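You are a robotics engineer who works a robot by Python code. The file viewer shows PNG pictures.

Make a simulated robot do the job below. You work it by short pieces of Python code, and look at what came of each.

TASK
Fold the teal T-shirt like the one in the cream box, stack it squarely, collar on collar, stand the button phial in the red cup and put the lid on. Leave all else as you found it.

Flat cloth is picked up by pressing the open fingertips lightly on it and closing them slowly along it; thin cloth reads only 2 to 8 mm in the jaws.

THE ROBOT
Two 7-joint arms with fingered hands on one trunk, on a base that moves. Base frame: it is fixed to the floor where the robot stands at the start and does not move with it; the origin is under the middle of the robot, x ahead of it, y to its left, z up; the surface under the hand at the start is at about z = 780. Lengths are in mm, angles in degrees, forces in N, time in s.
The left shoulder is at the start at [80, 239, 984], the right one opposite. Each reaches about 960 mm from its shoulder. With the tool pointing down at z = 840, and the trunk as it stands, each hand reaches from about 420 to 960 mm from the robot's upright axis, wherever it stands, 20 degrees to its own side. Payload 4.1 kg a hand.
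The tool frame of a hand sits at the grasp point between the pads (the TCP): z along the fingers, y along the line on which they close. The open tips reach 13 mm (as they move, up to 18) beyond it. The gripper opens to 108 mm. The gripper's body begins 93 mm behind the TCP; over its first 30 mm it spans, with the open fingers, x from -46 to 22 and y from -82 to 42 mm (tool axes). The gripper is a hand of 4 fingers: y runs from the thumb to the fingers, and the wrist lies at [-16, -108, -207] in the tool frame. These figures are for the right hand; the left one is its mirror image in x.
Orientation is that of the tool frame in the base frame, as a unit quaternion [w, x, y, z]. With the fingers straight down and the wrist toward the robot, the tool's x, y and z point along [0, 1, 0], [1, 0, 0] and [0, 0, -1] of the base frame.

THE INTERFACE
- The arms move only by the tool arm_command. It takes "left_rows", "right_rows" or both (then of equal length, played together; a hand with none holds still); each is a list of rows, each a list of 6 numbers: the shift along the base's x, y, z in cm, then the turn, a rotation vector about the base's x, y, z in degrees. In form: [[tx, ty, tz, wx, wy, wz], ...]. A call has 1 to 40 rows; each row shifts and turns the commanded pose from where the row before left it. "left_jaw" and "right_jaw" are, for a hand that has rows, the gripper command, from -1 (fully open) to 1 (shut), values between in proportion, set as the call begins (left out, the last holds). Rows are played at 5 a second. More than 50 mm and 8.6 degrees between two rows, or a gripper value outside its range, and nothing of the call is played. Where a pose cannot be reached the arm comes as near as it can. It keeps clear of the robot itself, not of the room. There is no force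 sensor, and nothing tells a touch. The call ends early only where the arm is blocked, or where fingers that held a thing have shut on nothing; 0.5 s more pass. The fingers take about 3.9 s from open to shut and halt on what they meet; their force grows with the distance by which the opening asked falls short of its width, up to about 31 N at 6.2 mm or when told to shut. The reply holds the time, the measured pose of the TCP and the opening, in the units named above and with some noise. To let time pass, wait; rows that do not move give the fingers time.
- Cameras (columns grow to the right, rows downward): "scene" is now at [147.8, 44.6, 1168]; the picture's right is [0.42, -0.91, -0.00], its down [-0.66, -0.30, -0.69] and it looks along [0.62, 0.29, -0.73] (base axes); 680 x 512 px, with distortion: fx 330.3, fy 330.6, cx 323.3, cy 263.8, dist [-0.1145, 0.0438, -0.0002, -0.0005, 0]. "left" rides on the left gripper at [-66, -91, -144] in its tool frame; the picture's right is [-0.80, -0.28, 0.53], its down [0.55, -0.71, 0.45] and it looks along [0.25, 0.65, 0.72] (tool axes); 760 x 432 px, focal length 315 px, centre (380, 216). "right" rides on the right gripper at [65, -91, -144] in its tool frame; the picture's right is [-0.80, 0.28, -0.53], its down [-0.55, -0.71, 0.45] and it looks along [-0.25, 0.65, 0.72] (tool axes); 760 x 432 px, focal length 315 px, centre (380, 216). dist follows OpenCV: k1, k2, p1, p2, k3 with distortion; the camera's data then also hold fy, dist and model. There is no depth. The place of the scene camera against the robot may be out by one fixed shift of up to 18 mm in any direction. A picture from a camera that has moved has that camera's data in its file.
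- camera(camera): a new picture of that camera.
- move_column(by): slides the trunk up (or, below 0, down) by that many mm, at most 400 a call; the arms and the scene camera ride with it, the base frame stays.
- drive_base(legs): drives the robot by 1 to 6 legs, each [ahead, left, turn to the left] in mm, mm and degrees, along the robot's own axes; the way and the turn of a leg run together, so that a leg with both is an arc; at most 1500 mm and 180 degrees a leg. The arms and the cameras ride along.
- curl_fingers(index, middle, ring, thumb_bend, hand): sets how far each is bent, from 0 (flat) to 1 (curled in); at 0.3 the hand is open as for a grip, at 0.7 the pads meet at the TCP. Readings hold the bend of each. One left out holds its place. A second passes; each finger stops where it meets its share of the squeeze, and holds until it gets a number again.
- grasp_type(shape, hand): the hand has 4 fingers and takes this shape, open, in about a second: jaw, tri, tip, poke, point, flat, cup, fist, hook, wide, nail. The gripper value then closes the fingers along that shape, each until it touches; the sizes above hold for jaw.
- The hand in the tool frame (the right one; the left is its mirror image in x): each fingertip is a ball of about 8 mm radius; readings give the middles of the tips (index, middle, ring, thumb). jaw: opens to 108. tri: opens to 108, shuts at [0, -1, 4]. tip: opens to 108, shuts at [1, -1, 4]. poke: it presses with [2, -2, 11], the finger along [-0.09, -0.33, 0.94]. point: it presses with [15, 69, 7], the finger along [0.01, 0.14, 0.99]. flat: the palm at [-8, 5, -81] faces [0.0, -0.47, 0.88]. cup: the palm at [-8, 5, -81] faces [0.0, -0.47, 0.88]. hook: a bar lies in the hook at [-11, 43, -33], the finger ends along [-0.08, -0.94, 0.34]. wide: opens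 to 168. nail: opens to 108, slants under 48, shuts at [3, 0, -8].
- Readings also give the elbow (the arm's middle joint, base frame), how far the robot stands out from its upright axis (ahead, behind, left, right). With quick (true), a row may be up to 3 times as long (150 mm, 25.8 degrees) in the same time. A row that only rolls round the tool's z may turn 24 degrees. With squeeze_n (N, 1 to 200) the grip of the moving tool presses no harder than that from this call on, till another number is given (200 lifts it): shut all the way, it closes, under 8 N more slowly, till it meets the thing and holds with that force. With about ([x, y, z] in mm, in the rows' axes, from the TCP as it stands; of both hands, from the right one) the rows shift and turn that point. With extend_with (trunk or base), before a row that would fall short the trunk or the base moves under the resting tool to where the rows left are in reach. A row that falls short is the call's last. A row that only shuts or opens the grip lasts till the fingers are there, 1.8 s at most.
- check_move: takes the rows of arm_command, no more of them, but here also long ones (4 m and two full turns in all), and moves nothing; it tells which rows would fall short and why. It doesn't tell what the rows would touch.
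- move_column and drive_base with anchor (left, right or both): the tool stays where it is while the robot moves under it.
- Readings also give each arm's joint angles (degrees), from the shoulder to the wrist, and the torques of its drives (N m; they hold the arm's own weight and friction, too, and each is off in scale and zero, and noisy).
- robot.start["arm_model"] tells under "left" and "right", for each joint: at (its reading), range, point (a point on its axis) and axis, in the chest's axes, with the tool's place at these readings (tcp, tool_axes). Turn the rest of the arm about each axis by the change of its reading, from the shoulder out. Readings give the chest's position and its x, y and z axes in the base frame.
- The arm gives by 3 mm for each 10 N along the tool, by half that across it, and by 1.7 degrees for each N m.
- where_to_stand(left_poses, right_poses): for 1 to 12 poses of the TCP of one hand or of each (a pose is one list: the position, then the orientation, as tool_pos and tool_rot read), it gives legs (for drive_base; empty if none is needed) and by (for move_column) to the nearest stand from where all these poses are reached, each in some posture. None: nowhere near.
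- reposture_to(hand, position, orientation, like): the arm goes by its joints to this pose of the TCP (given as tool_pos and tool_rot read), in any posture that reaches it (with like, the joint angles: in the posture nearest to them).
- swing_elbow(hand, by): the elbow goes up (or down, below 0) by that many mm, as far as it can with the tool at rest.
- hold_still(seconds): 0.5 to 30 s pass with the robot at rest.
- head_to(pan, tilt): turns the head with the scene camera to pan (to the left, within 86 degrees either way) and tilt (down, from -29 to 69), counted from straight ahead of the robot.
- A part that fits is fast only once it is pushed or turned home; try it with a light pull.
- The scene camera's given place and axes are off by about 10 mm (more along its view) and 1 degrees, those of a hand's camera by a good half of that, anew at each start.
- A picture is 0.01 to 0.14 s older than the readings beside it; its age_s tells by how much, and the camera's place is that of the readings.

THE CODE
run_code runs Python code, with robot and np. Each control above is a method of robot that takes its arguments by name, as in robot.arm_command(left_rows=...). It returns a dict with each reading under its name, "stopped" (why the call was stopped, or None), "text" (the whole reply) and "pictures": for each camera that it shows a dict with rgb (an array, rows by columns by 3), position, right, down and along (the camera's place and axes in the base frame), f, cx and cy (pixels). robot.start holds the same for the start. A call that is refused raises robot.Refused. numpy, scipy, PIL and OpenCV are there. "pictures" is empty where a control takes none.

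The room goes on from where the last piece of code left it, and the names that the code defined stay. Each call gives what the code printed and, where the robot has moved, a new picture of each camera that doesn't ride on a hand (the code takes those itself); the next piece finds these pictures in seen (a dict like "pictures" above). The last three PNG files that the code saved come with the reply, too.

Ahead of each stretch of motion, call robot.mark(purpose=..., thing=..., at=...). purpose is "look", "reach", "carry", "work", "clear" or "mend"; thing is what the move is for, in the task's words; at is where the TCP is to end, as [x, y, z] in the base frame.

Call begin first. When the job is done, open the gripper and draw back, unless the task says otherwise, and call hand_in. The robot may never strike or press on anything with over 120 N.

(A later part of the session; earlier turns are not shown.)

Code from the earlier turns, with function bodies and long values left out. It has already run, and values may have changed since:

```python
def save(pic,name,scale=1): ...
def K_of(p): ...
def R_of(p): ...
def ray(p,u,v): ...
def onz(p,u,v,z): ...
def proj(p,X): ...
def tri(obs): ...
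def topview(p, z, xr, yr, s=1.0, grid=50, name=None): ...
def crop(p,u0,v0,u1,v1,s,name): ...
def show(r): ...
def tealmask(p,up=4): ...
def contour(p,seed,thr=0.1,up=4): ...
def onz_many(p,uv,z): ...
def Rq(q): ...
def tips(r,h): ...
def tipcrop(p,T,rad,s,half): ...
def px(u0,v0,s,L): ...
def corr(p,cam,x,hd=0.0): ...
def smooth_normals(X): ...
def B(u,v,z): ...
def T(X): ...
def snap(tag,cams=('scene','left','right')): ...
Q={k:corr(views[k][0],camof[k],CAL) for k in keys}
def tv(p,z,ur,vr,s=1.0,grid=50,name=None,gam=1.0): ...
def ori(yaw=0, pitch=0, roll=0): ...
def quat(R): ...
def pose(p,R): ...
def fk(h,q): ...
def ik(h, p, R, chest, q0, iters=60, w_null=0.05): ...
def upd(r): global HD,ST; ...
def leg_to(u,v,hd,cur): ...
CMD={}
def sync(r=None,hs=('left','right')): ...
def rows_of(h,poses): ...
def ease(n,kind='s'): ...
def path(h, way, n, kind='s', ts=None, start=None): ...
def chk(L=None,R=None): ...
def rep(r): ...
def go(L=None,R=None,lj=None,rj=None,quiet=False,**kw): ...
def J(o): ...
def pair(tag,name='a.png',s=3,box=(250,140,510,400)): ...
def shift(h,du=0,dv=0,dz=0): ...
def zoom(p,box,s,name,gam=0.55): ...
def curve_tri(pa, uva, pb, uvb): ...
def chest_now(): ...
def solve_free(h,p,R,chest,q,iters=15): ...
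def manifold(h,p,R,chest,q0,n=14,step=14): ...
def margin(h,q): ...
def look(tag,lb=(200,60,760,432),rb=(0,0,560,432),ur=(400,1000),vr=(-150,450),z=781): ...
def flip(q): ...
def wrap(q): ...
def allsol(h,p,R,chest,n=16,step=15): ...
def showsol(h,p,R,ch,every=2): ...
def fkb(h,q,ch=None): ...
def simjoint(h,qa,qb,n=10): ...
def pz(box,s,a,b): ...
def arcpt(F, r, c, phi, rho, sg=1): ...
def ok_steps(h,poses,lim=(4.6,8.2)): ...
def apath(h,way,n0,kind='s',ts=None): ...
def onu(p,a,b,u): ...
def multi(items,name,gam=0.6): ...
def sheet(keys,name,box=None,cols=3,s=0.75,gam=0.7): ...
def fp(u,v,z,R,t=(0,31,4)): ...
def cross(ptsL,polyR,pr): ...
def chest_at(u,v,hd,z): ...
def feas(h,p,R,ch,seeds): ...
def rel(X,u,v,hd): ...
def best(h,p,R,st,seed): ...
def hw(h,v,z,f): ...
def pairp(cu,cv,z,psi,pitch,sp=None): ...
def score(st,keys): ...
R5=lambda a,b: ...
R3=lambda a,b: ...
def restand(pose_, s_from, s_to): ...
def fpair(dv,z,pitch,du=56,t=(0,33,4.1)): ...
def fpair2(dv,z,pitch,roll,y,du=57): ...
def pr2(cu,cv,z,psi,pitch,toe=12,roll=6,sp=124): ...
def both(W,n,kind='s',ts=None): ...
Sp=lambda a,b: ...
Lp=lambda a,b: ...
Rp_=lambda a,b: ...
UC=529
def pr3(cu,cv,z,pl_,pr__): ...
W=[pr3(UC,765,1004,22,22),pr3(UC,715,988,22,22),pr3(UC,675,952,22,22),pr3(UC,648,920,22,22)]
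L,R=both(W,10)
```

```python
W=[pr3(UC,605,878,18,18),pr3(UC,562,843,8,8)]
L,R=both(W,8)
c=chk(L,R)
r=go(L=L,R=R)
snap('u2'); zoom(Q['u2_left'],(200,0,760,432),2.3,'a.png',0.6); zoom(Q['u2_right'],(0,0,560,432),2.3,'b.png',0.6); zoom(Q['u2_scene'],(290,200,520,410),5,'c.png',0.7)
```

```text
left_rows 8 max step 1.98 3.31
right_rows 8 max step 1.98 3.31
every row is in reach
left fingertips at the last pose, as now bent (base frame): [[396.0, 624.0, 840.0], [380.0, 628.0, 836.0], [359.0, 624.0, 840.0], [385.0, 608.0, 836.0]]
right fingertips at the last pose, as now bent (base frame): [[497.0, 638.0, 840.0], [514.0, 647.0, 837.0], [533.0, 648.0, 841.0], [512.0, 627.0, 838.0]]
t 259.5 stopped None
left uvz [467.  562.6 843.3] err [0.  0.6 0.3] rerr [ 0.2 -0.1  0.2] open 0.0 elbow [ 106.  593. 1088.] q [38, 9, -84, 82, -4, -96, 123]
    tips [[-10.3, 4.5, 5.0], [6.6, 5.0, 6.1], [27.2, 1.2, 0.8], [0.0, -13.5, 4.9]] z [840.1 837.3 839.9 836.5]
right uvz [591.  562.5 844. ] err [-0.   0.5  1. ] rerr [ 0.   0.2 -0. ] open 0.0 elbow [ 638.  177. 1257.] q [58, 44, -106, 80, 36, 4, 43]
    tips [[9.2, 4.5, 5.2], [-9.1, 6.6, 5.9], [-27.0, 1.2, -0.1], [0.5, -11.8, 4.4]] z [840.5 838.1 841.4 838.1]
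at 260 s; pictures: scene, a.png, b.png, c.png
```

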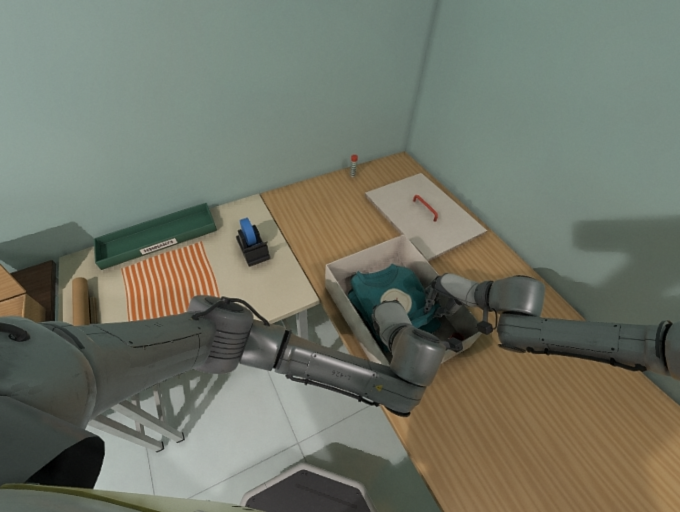

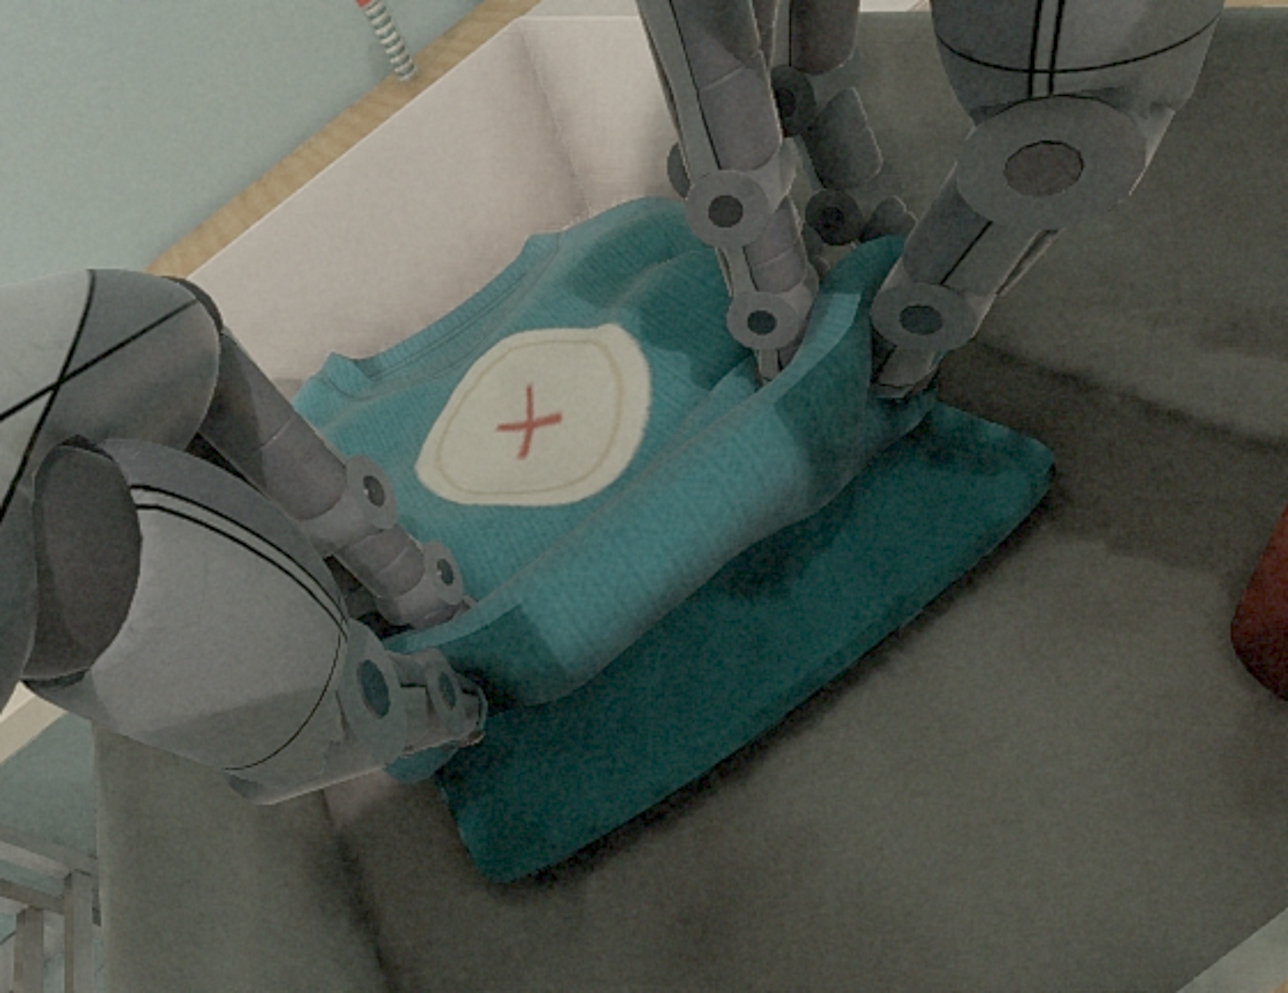

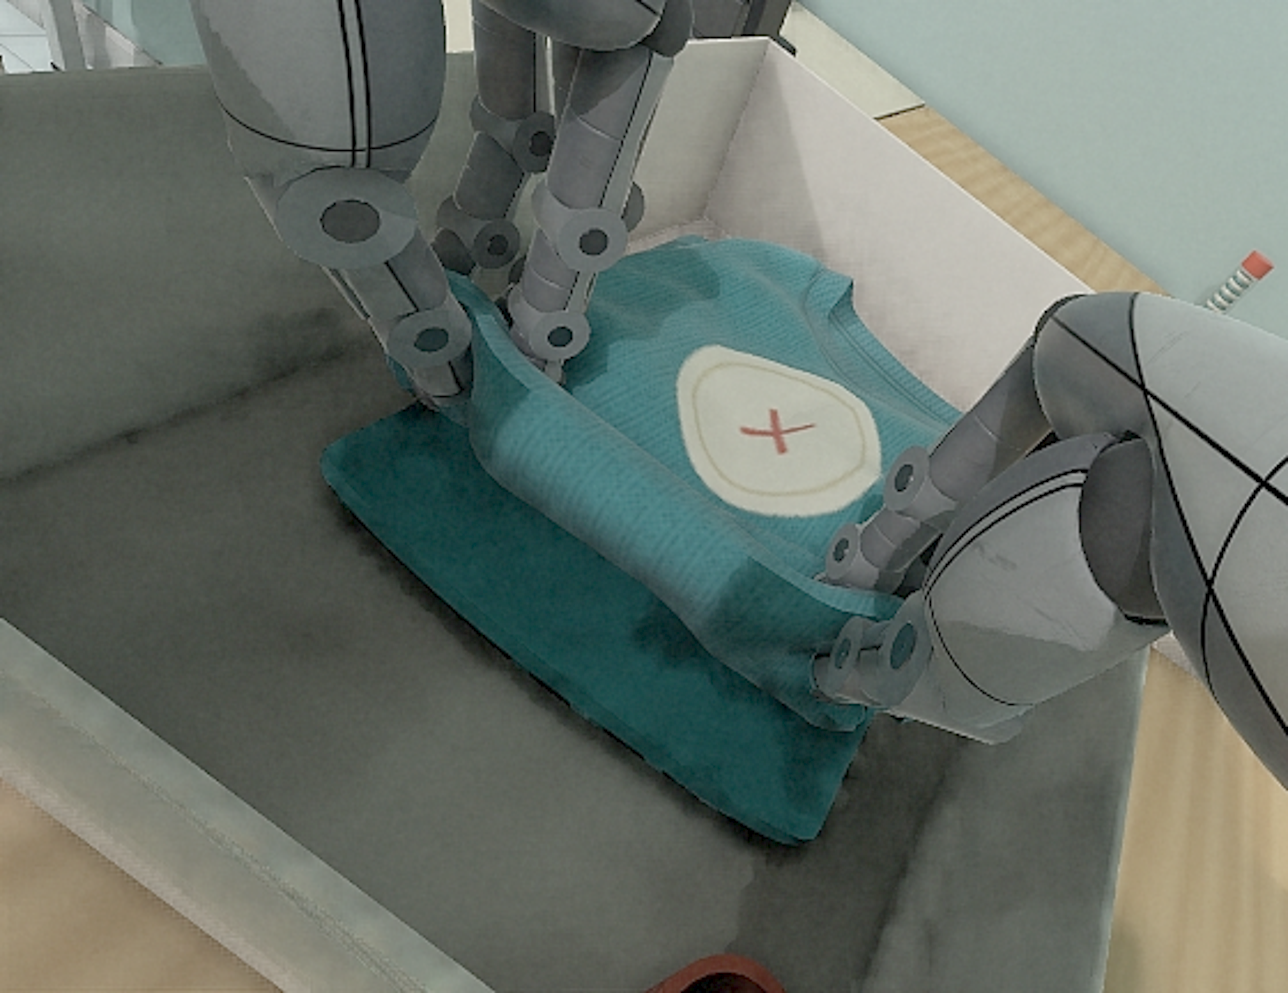

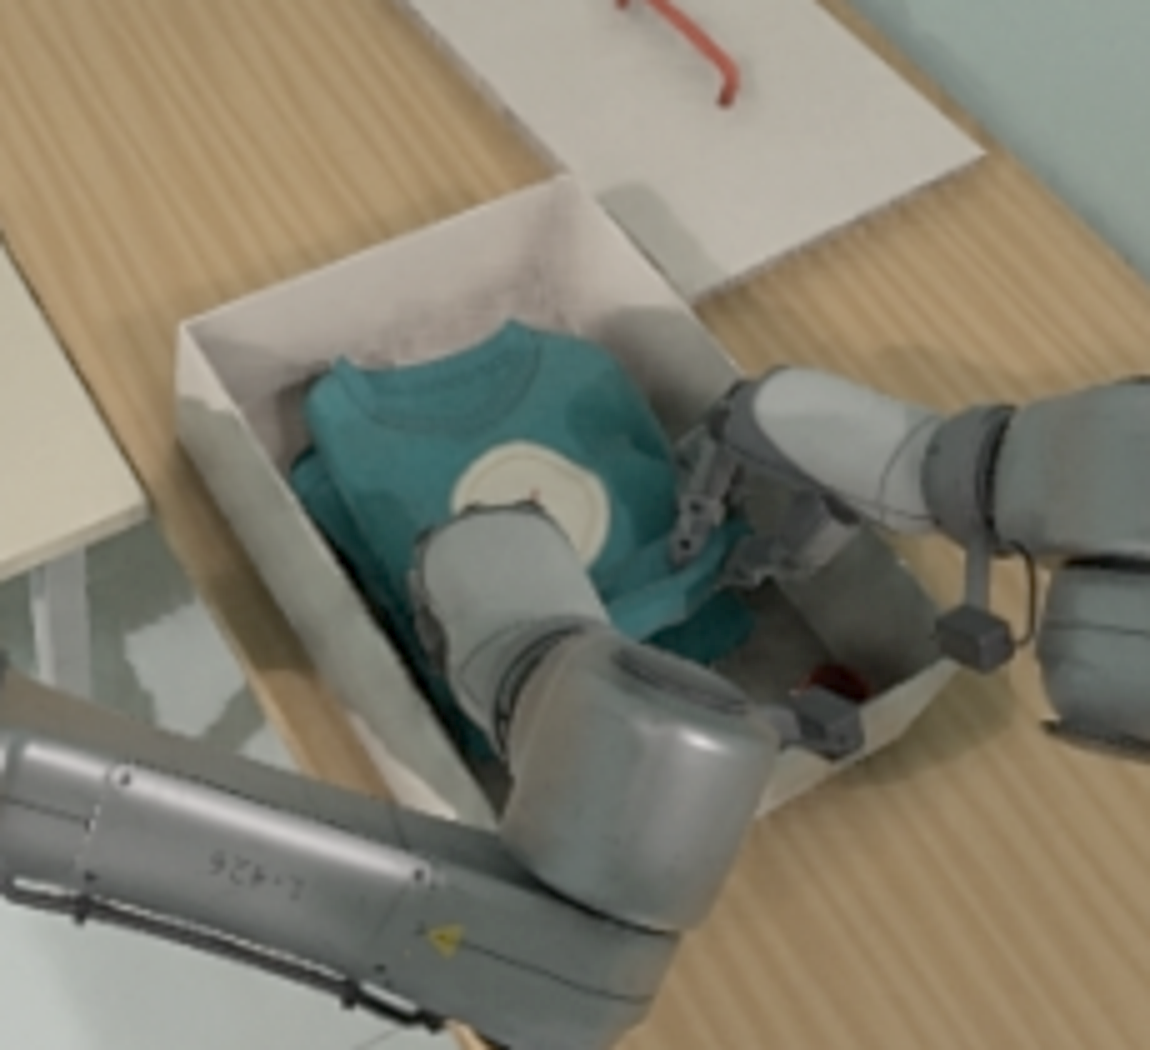

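```python
pl,pr,ps=Q['u2_left'],Q['u2_right'],Q['u2_scene']
Lp=lambda a,b:(pl,200+a/2.3,b/2.3); Rp_=lambda a,b:(pr,a/2.3,b/2.3); Sp=lambda a,b:(ps,290+a/5-0.4,200+b/5-0.4)
for nm,obs in [('print',[Lp(529,423),Rp_(777,431)]),('near tip',[Lp(330,352),Rp_(853,280)]),('near tip3',[Lp(330,352),Rp_(853,280),Sp(340,355)]),('far tip',[Lp(528,234),Sp(513,319)]),('model near fold corner',[Lp(497,880),Rp_(321,465)]),('model far fold corner',[Lp(1054,468),Rp_(803,843)])]:
    X,res=tri(obs); print(nm,T(X),res)
tv(ps,820,(400,680),(480,800),3.5,20,'a.png',0.7)
```

```text
print [532.2 627.9 823.2] [0.2 0.2]
near tip [498.6 771.5 812.9] [0.7 0.7]
near tip3 [497.7 776.3 810. ] [1.5 0.5 1.1]
far tip [604.8 757.2 805.1] [1.5 1.5]
model near fold corner [447.8 532.5 795.4] [0.4 0.4]
model far fold corner [615.4 530.9 792.6] [0.1 0.1]
at 260 s; pictures: a.png
```

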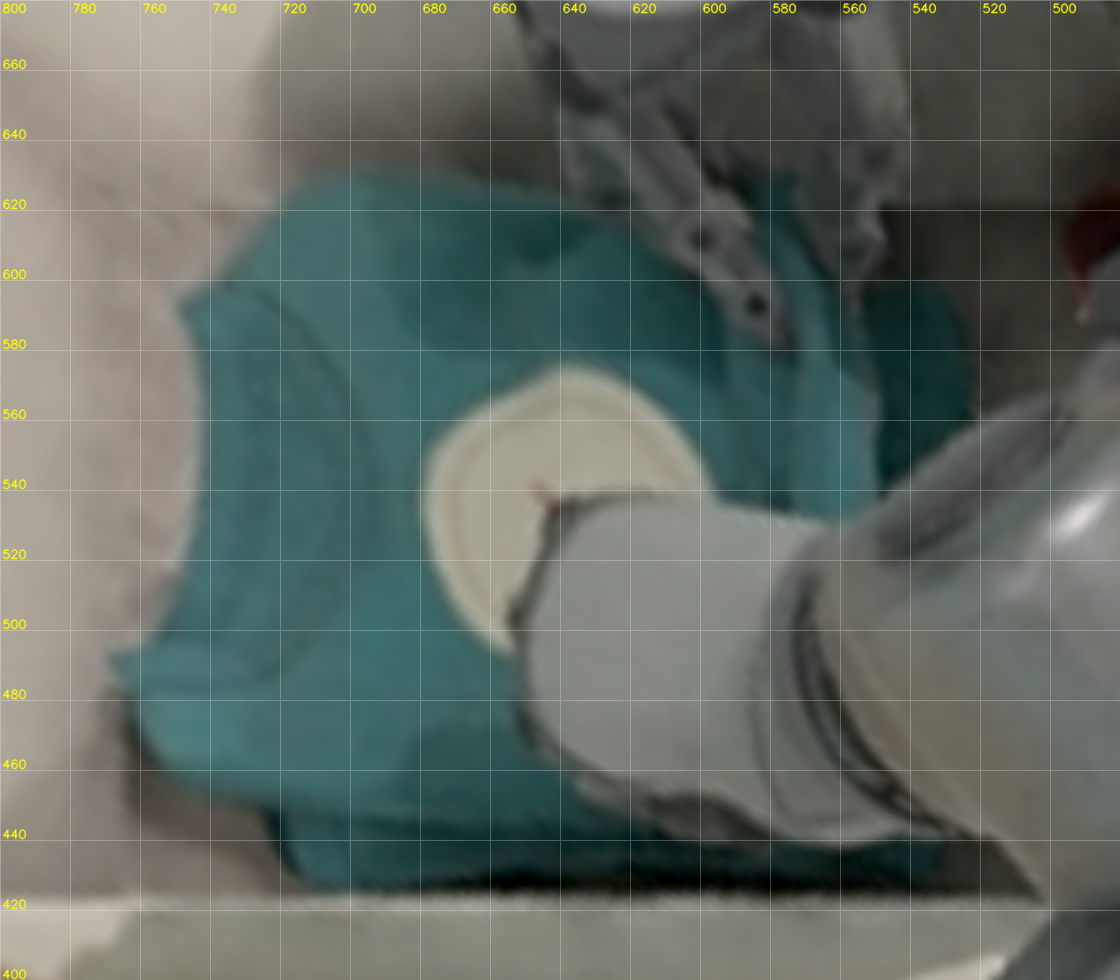

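```python
Wl,Wr=pr2(UC-3,537,827,93.5,2)
print(T(Wl[0]),T(Wr[0]))
L,R=both([(Wl,Wr)],6)
c=chk(L,R)
r=go(L=L,R=R)
snap('u3'); zoom(Q['u3_left'],(200,0,760,432),2.3,'a.png',0.6); zoom(Q['u3_right'],(0,0,560,432),2.3,'b.png',0.6); tv(Q['u3_scene'],815,(400,680),(480,800),3.5,20,'c.png',0.7)
```

```text
[464.1 533.2 827. ] [587.9 540.8 827. ]
left_rows 6 max step 0.74 1.56
right_rows 6 max step 0.6 1.56
every row is in reach
left fingertips at the last pose, as now bent (base frame): [[397.0, 596.0, 823.0], [380.0, 598.0, 821.0], [360.0, 593.0, 823.0], [387.0, 579.0, 822.0]]
right fingertips at the last pose, as now bent (base frame): [[497.0, 616.0, 823.0], [514.0, 625.0, 820.0], [533.0, 628.0, 824.0], [513.0, 605.0, 823.0]]
t 261.3 stopped None
left uvz [463.6 534.1 829.3] err [-0.5  0.9  2.3] rerr [-0.   0.   0.3] open 0.0 elbow [ 107.  572. 1078.] q [35, 6, -82, 81, -1, -96, 124]
    tips [[-10.2, 2.8, 4.4], [6.6, 5.0, 6.1], [27.2, 1.2, 0.8], [0.0, -13.5, 4.9]] z [826.1 822.7 825.7 824. ]
right uvz [587.7 542.3 829.3] err [-0.2  1.5  2.3] rerr [0.3 0.  0.1] open 0.0 elbow [ 640.  205. 1280.] q [64, 42, -117, 80, 38, 6, 45]
    tips [[9.2, 4.5, 5.2], [-9.1, 6.6, 5.9], [-27.0, 1.2, -0.1], [0.5, -11.8, 4.4]] z [825.3 822.8 826.6 824.5]
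at 261 s; pictures: scene, a.png, b.png, c.png
```

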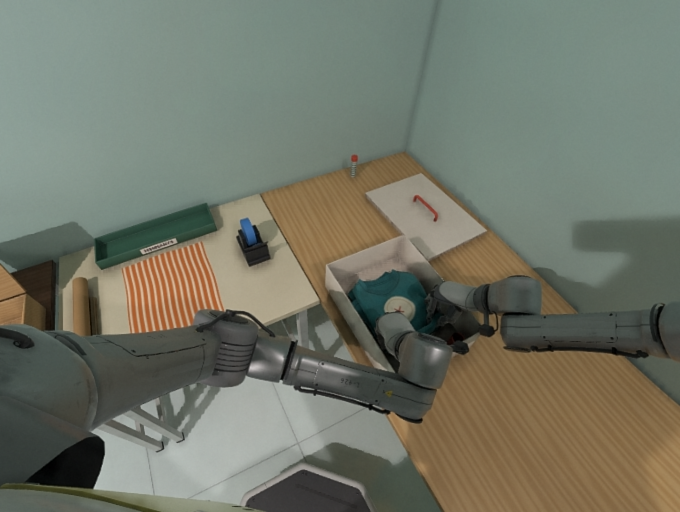

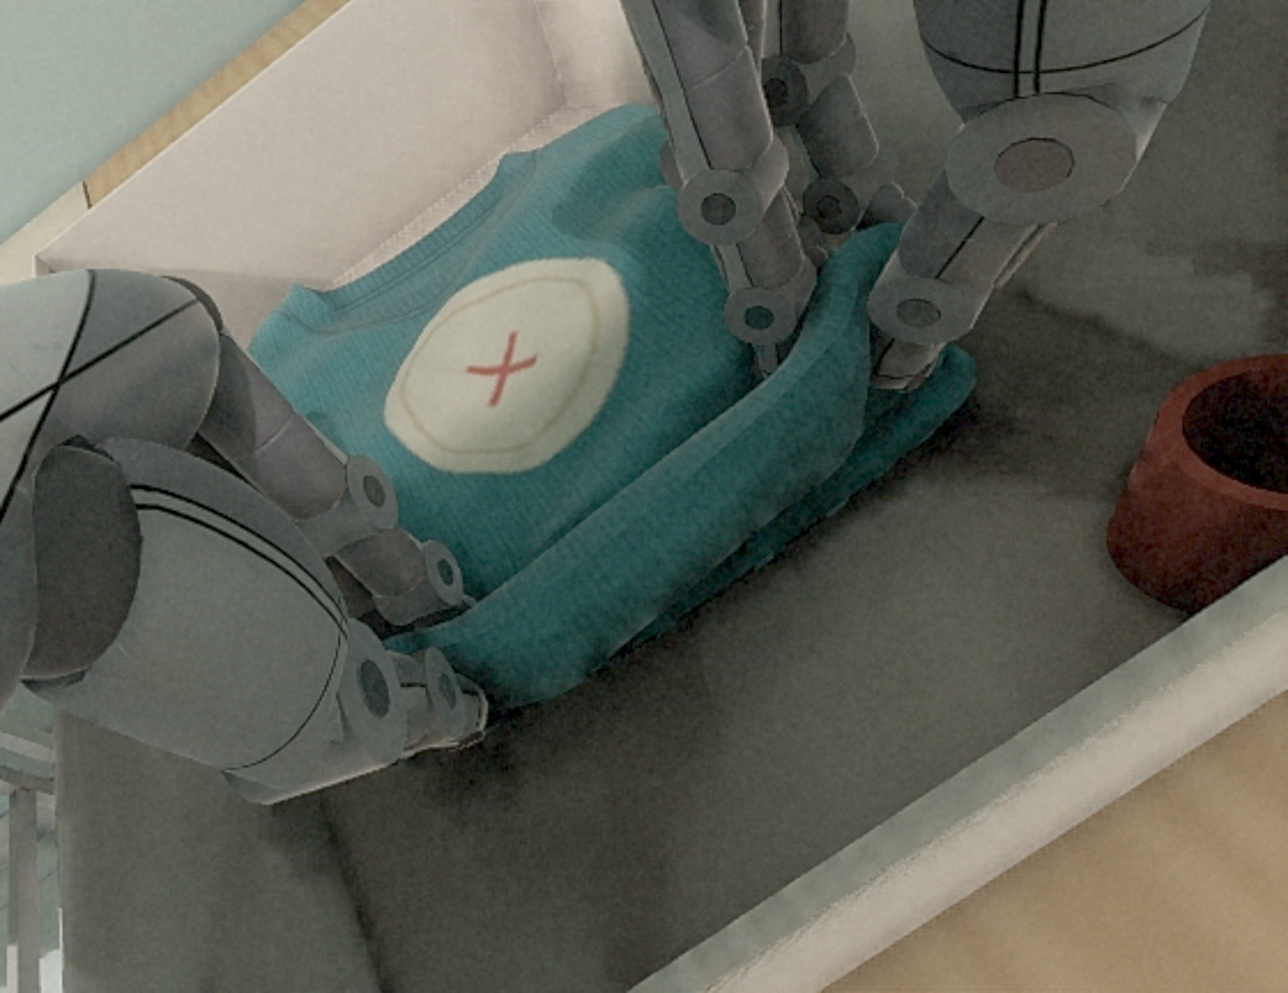

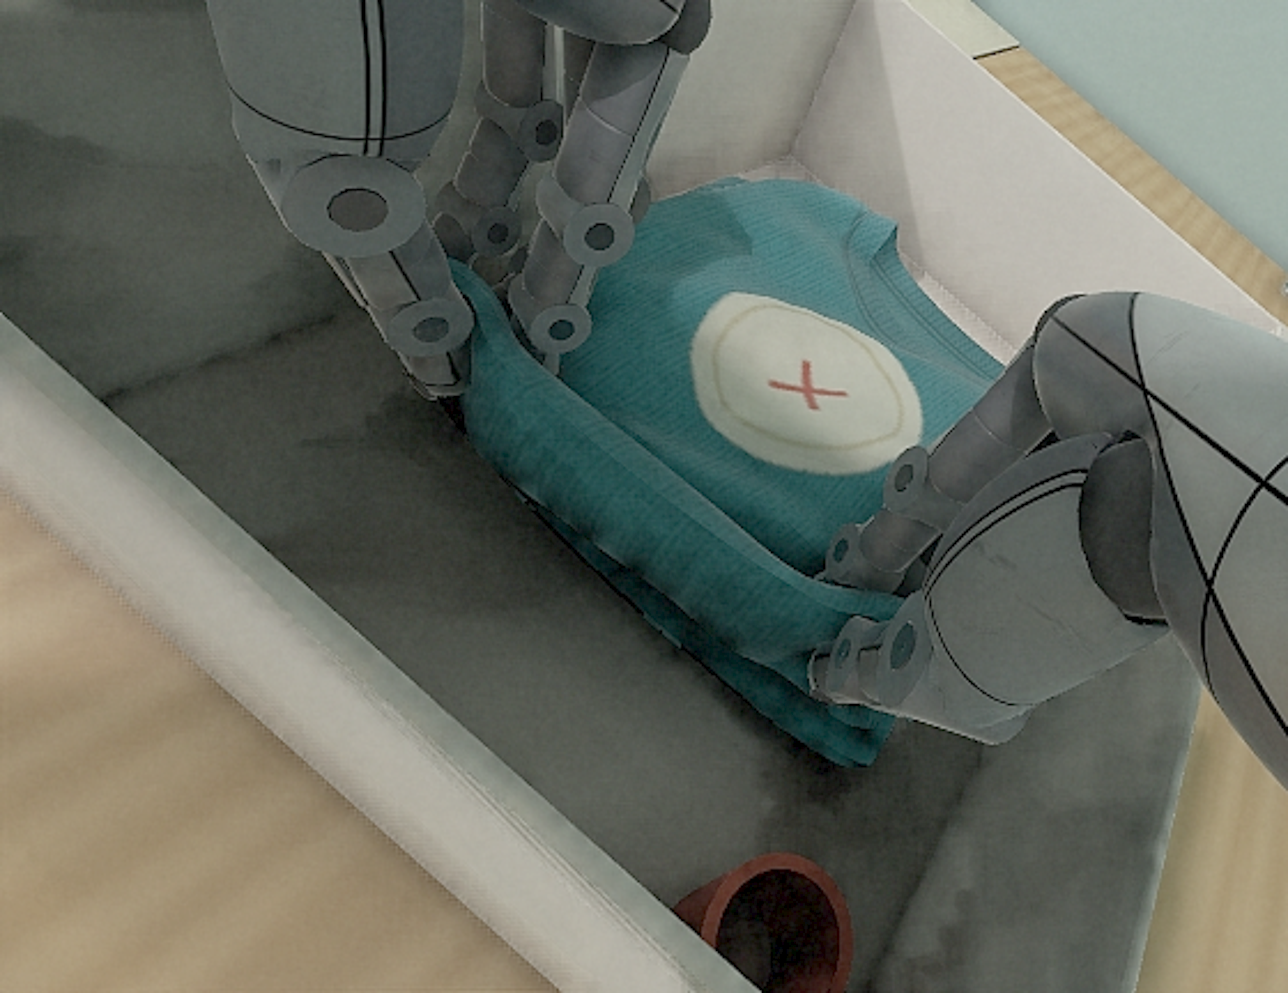

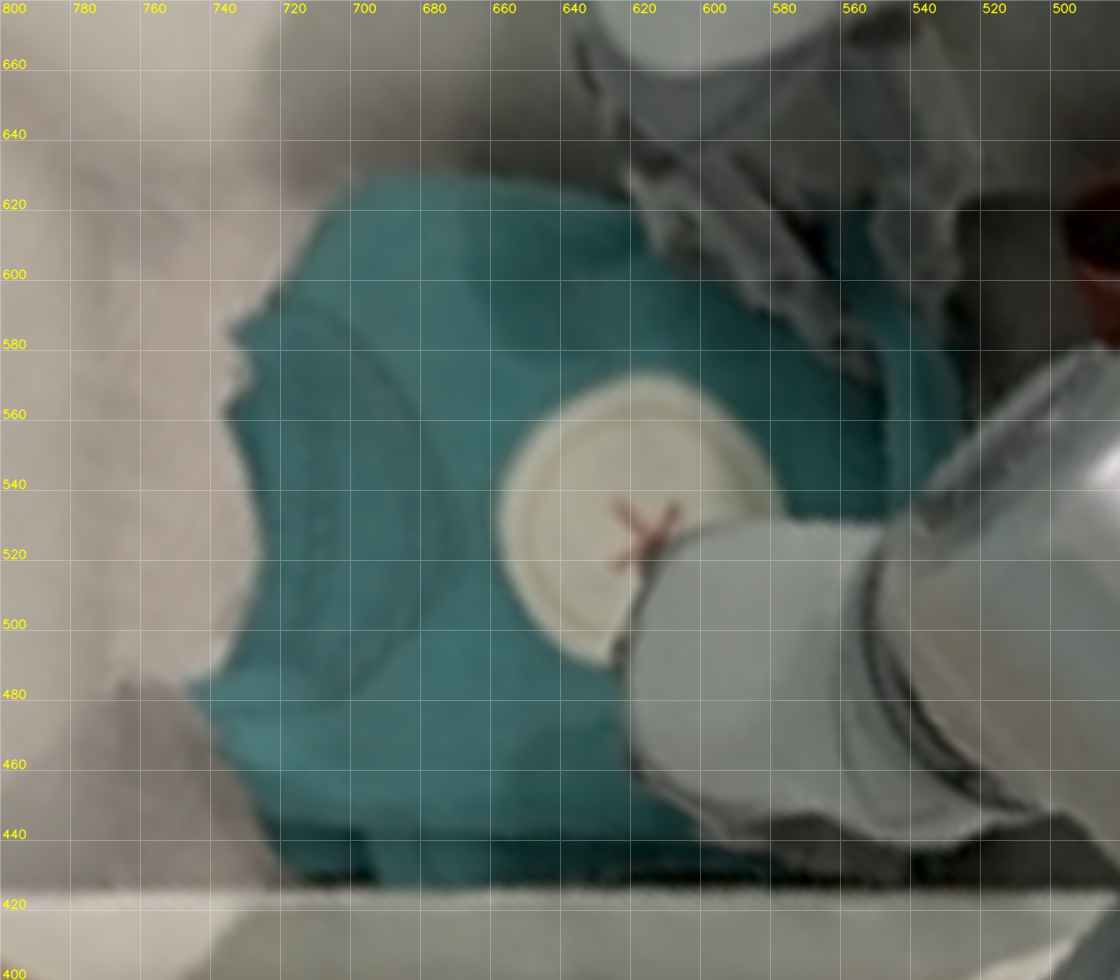

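```python
snap('v0',['scene','left','right'])
from PIL import Image
for k,n in (('v0_scene','a'),('v0_left','b'),('v0_right','c')):
    im=Image.fromarray(Q[k]['rgb']); im=im.resize((im.width*2,im.height*2),Image.LANCZOS); im.save(n+'.png')
print({h:(T(CMD[h][0]) if not isinstance(CMD[h],dict) else CMD[h]) for h in CMD})
```

```text
{'left': array([464.1, 533.2, 827. ]), 'right': array([587.9, 540.8, 827. ])}
at 261 s; pictures: a.png, b.png, c.png
```

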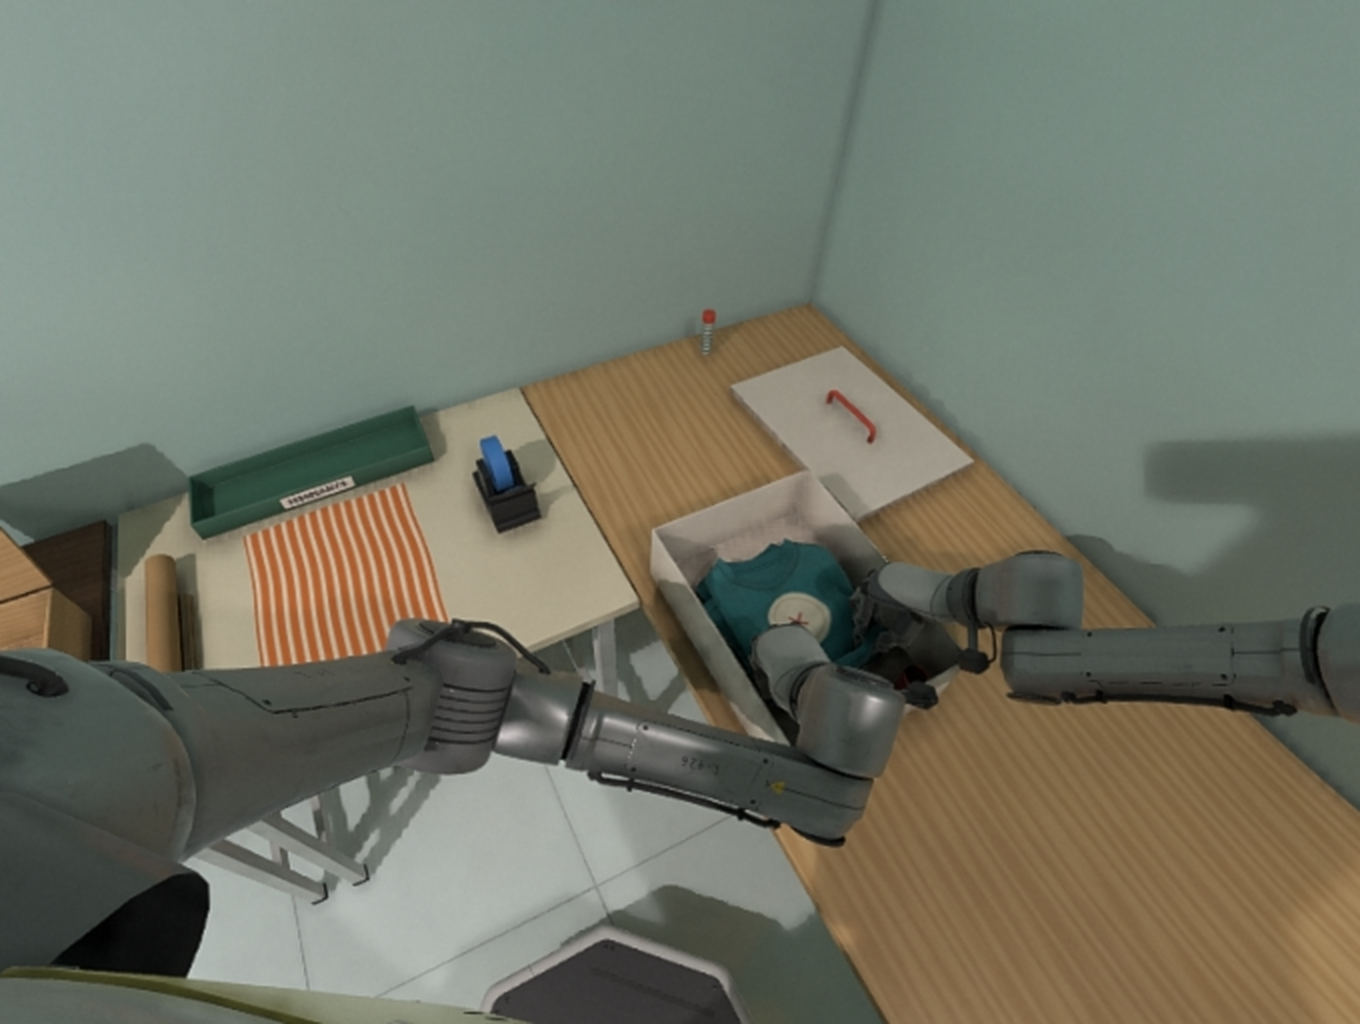

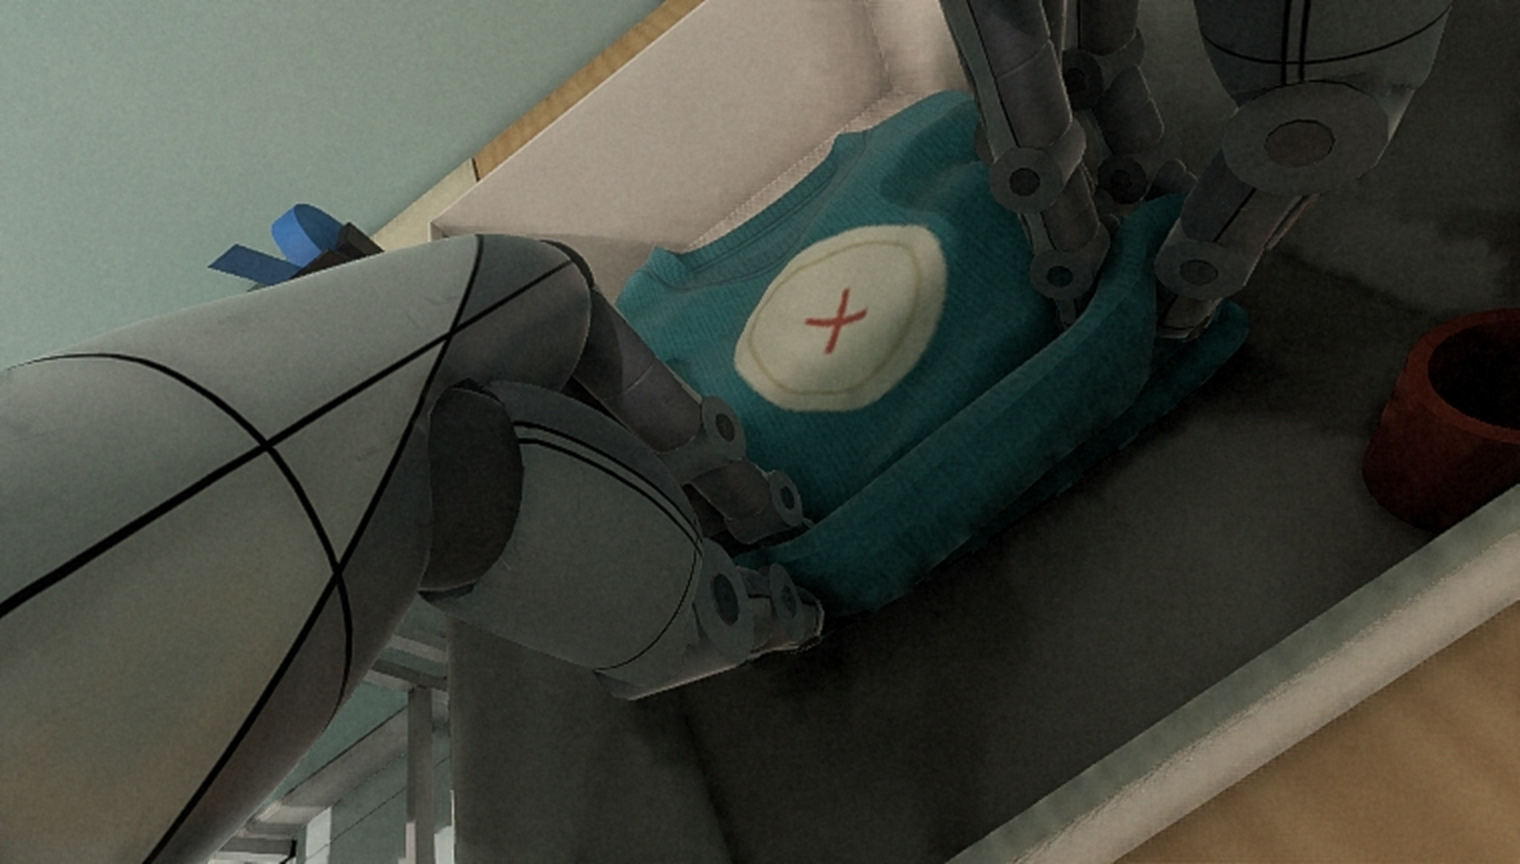

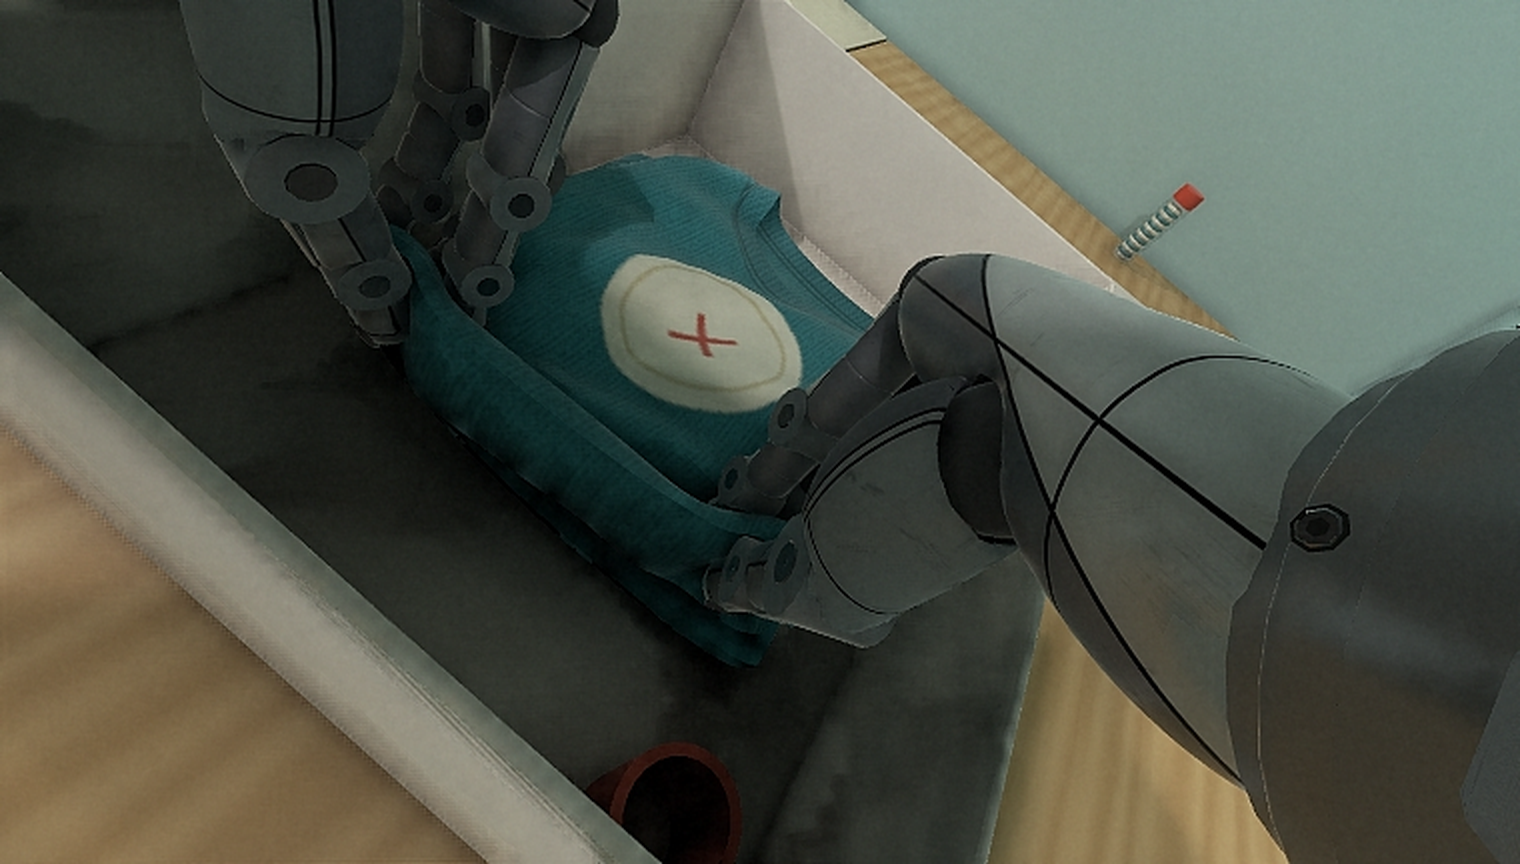

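```python
robot.mark(purpose='clear',thing='teal T-shirt',at=list(CMD['left'][0]+np.array([0,0,9])))
L=path('left',[shift('left',0,-4,9)],7); R=path('right',[shift('right',0,-4,9)],7)
r=go(L,R,lj=J(38),rj=J(38),squeeze_n=200)
snap('v1')
zoom(Q['v1_left'],(200,0,760,432),2.3,'a.png',0.55);zoom(Q['v1_right'],(0,0,560,432),2.3,'b.png',0.55)
zoom(Q['v1_scene'],(300,210,500,390),5,'c.png',0.6)
```

```text
t 263.6 stopped None
left uvz [463.5 529.6 836.1] err [-0.6  0.3  0.1] rerr [-0.1  0.1  0.2] open 38.2 elbow [ 107.  572. 1078.] q [35, 6, -81, 83, -1, -97, 123]
    tips [[-9.2, 26.5, 4.9], [10.4, 27.2, 3.8], [27.7, 28.3, 0.6], [2.3, -27.6, 3.3]] z [833.  832.1 833.5 831.7]
right uvz [588.  536.8 836.6] err [0.1 0.  0.6] rerr [0.  0.3 0. ] open 39.4 elbow [ 644.  198. 1287.] q [65, 43, -117, 82, 38, 5, 45]
    tips [[9.0, 27.3, 3.7], [-9.8, 27.3, 4.6], [-26.7, 27.7, 1.2], [-2.2, -26.6, 3.2]] z [834.9 832.  833.5 832.2]
at 264 s; pictures: scene, a.png, b.png, c.png
```

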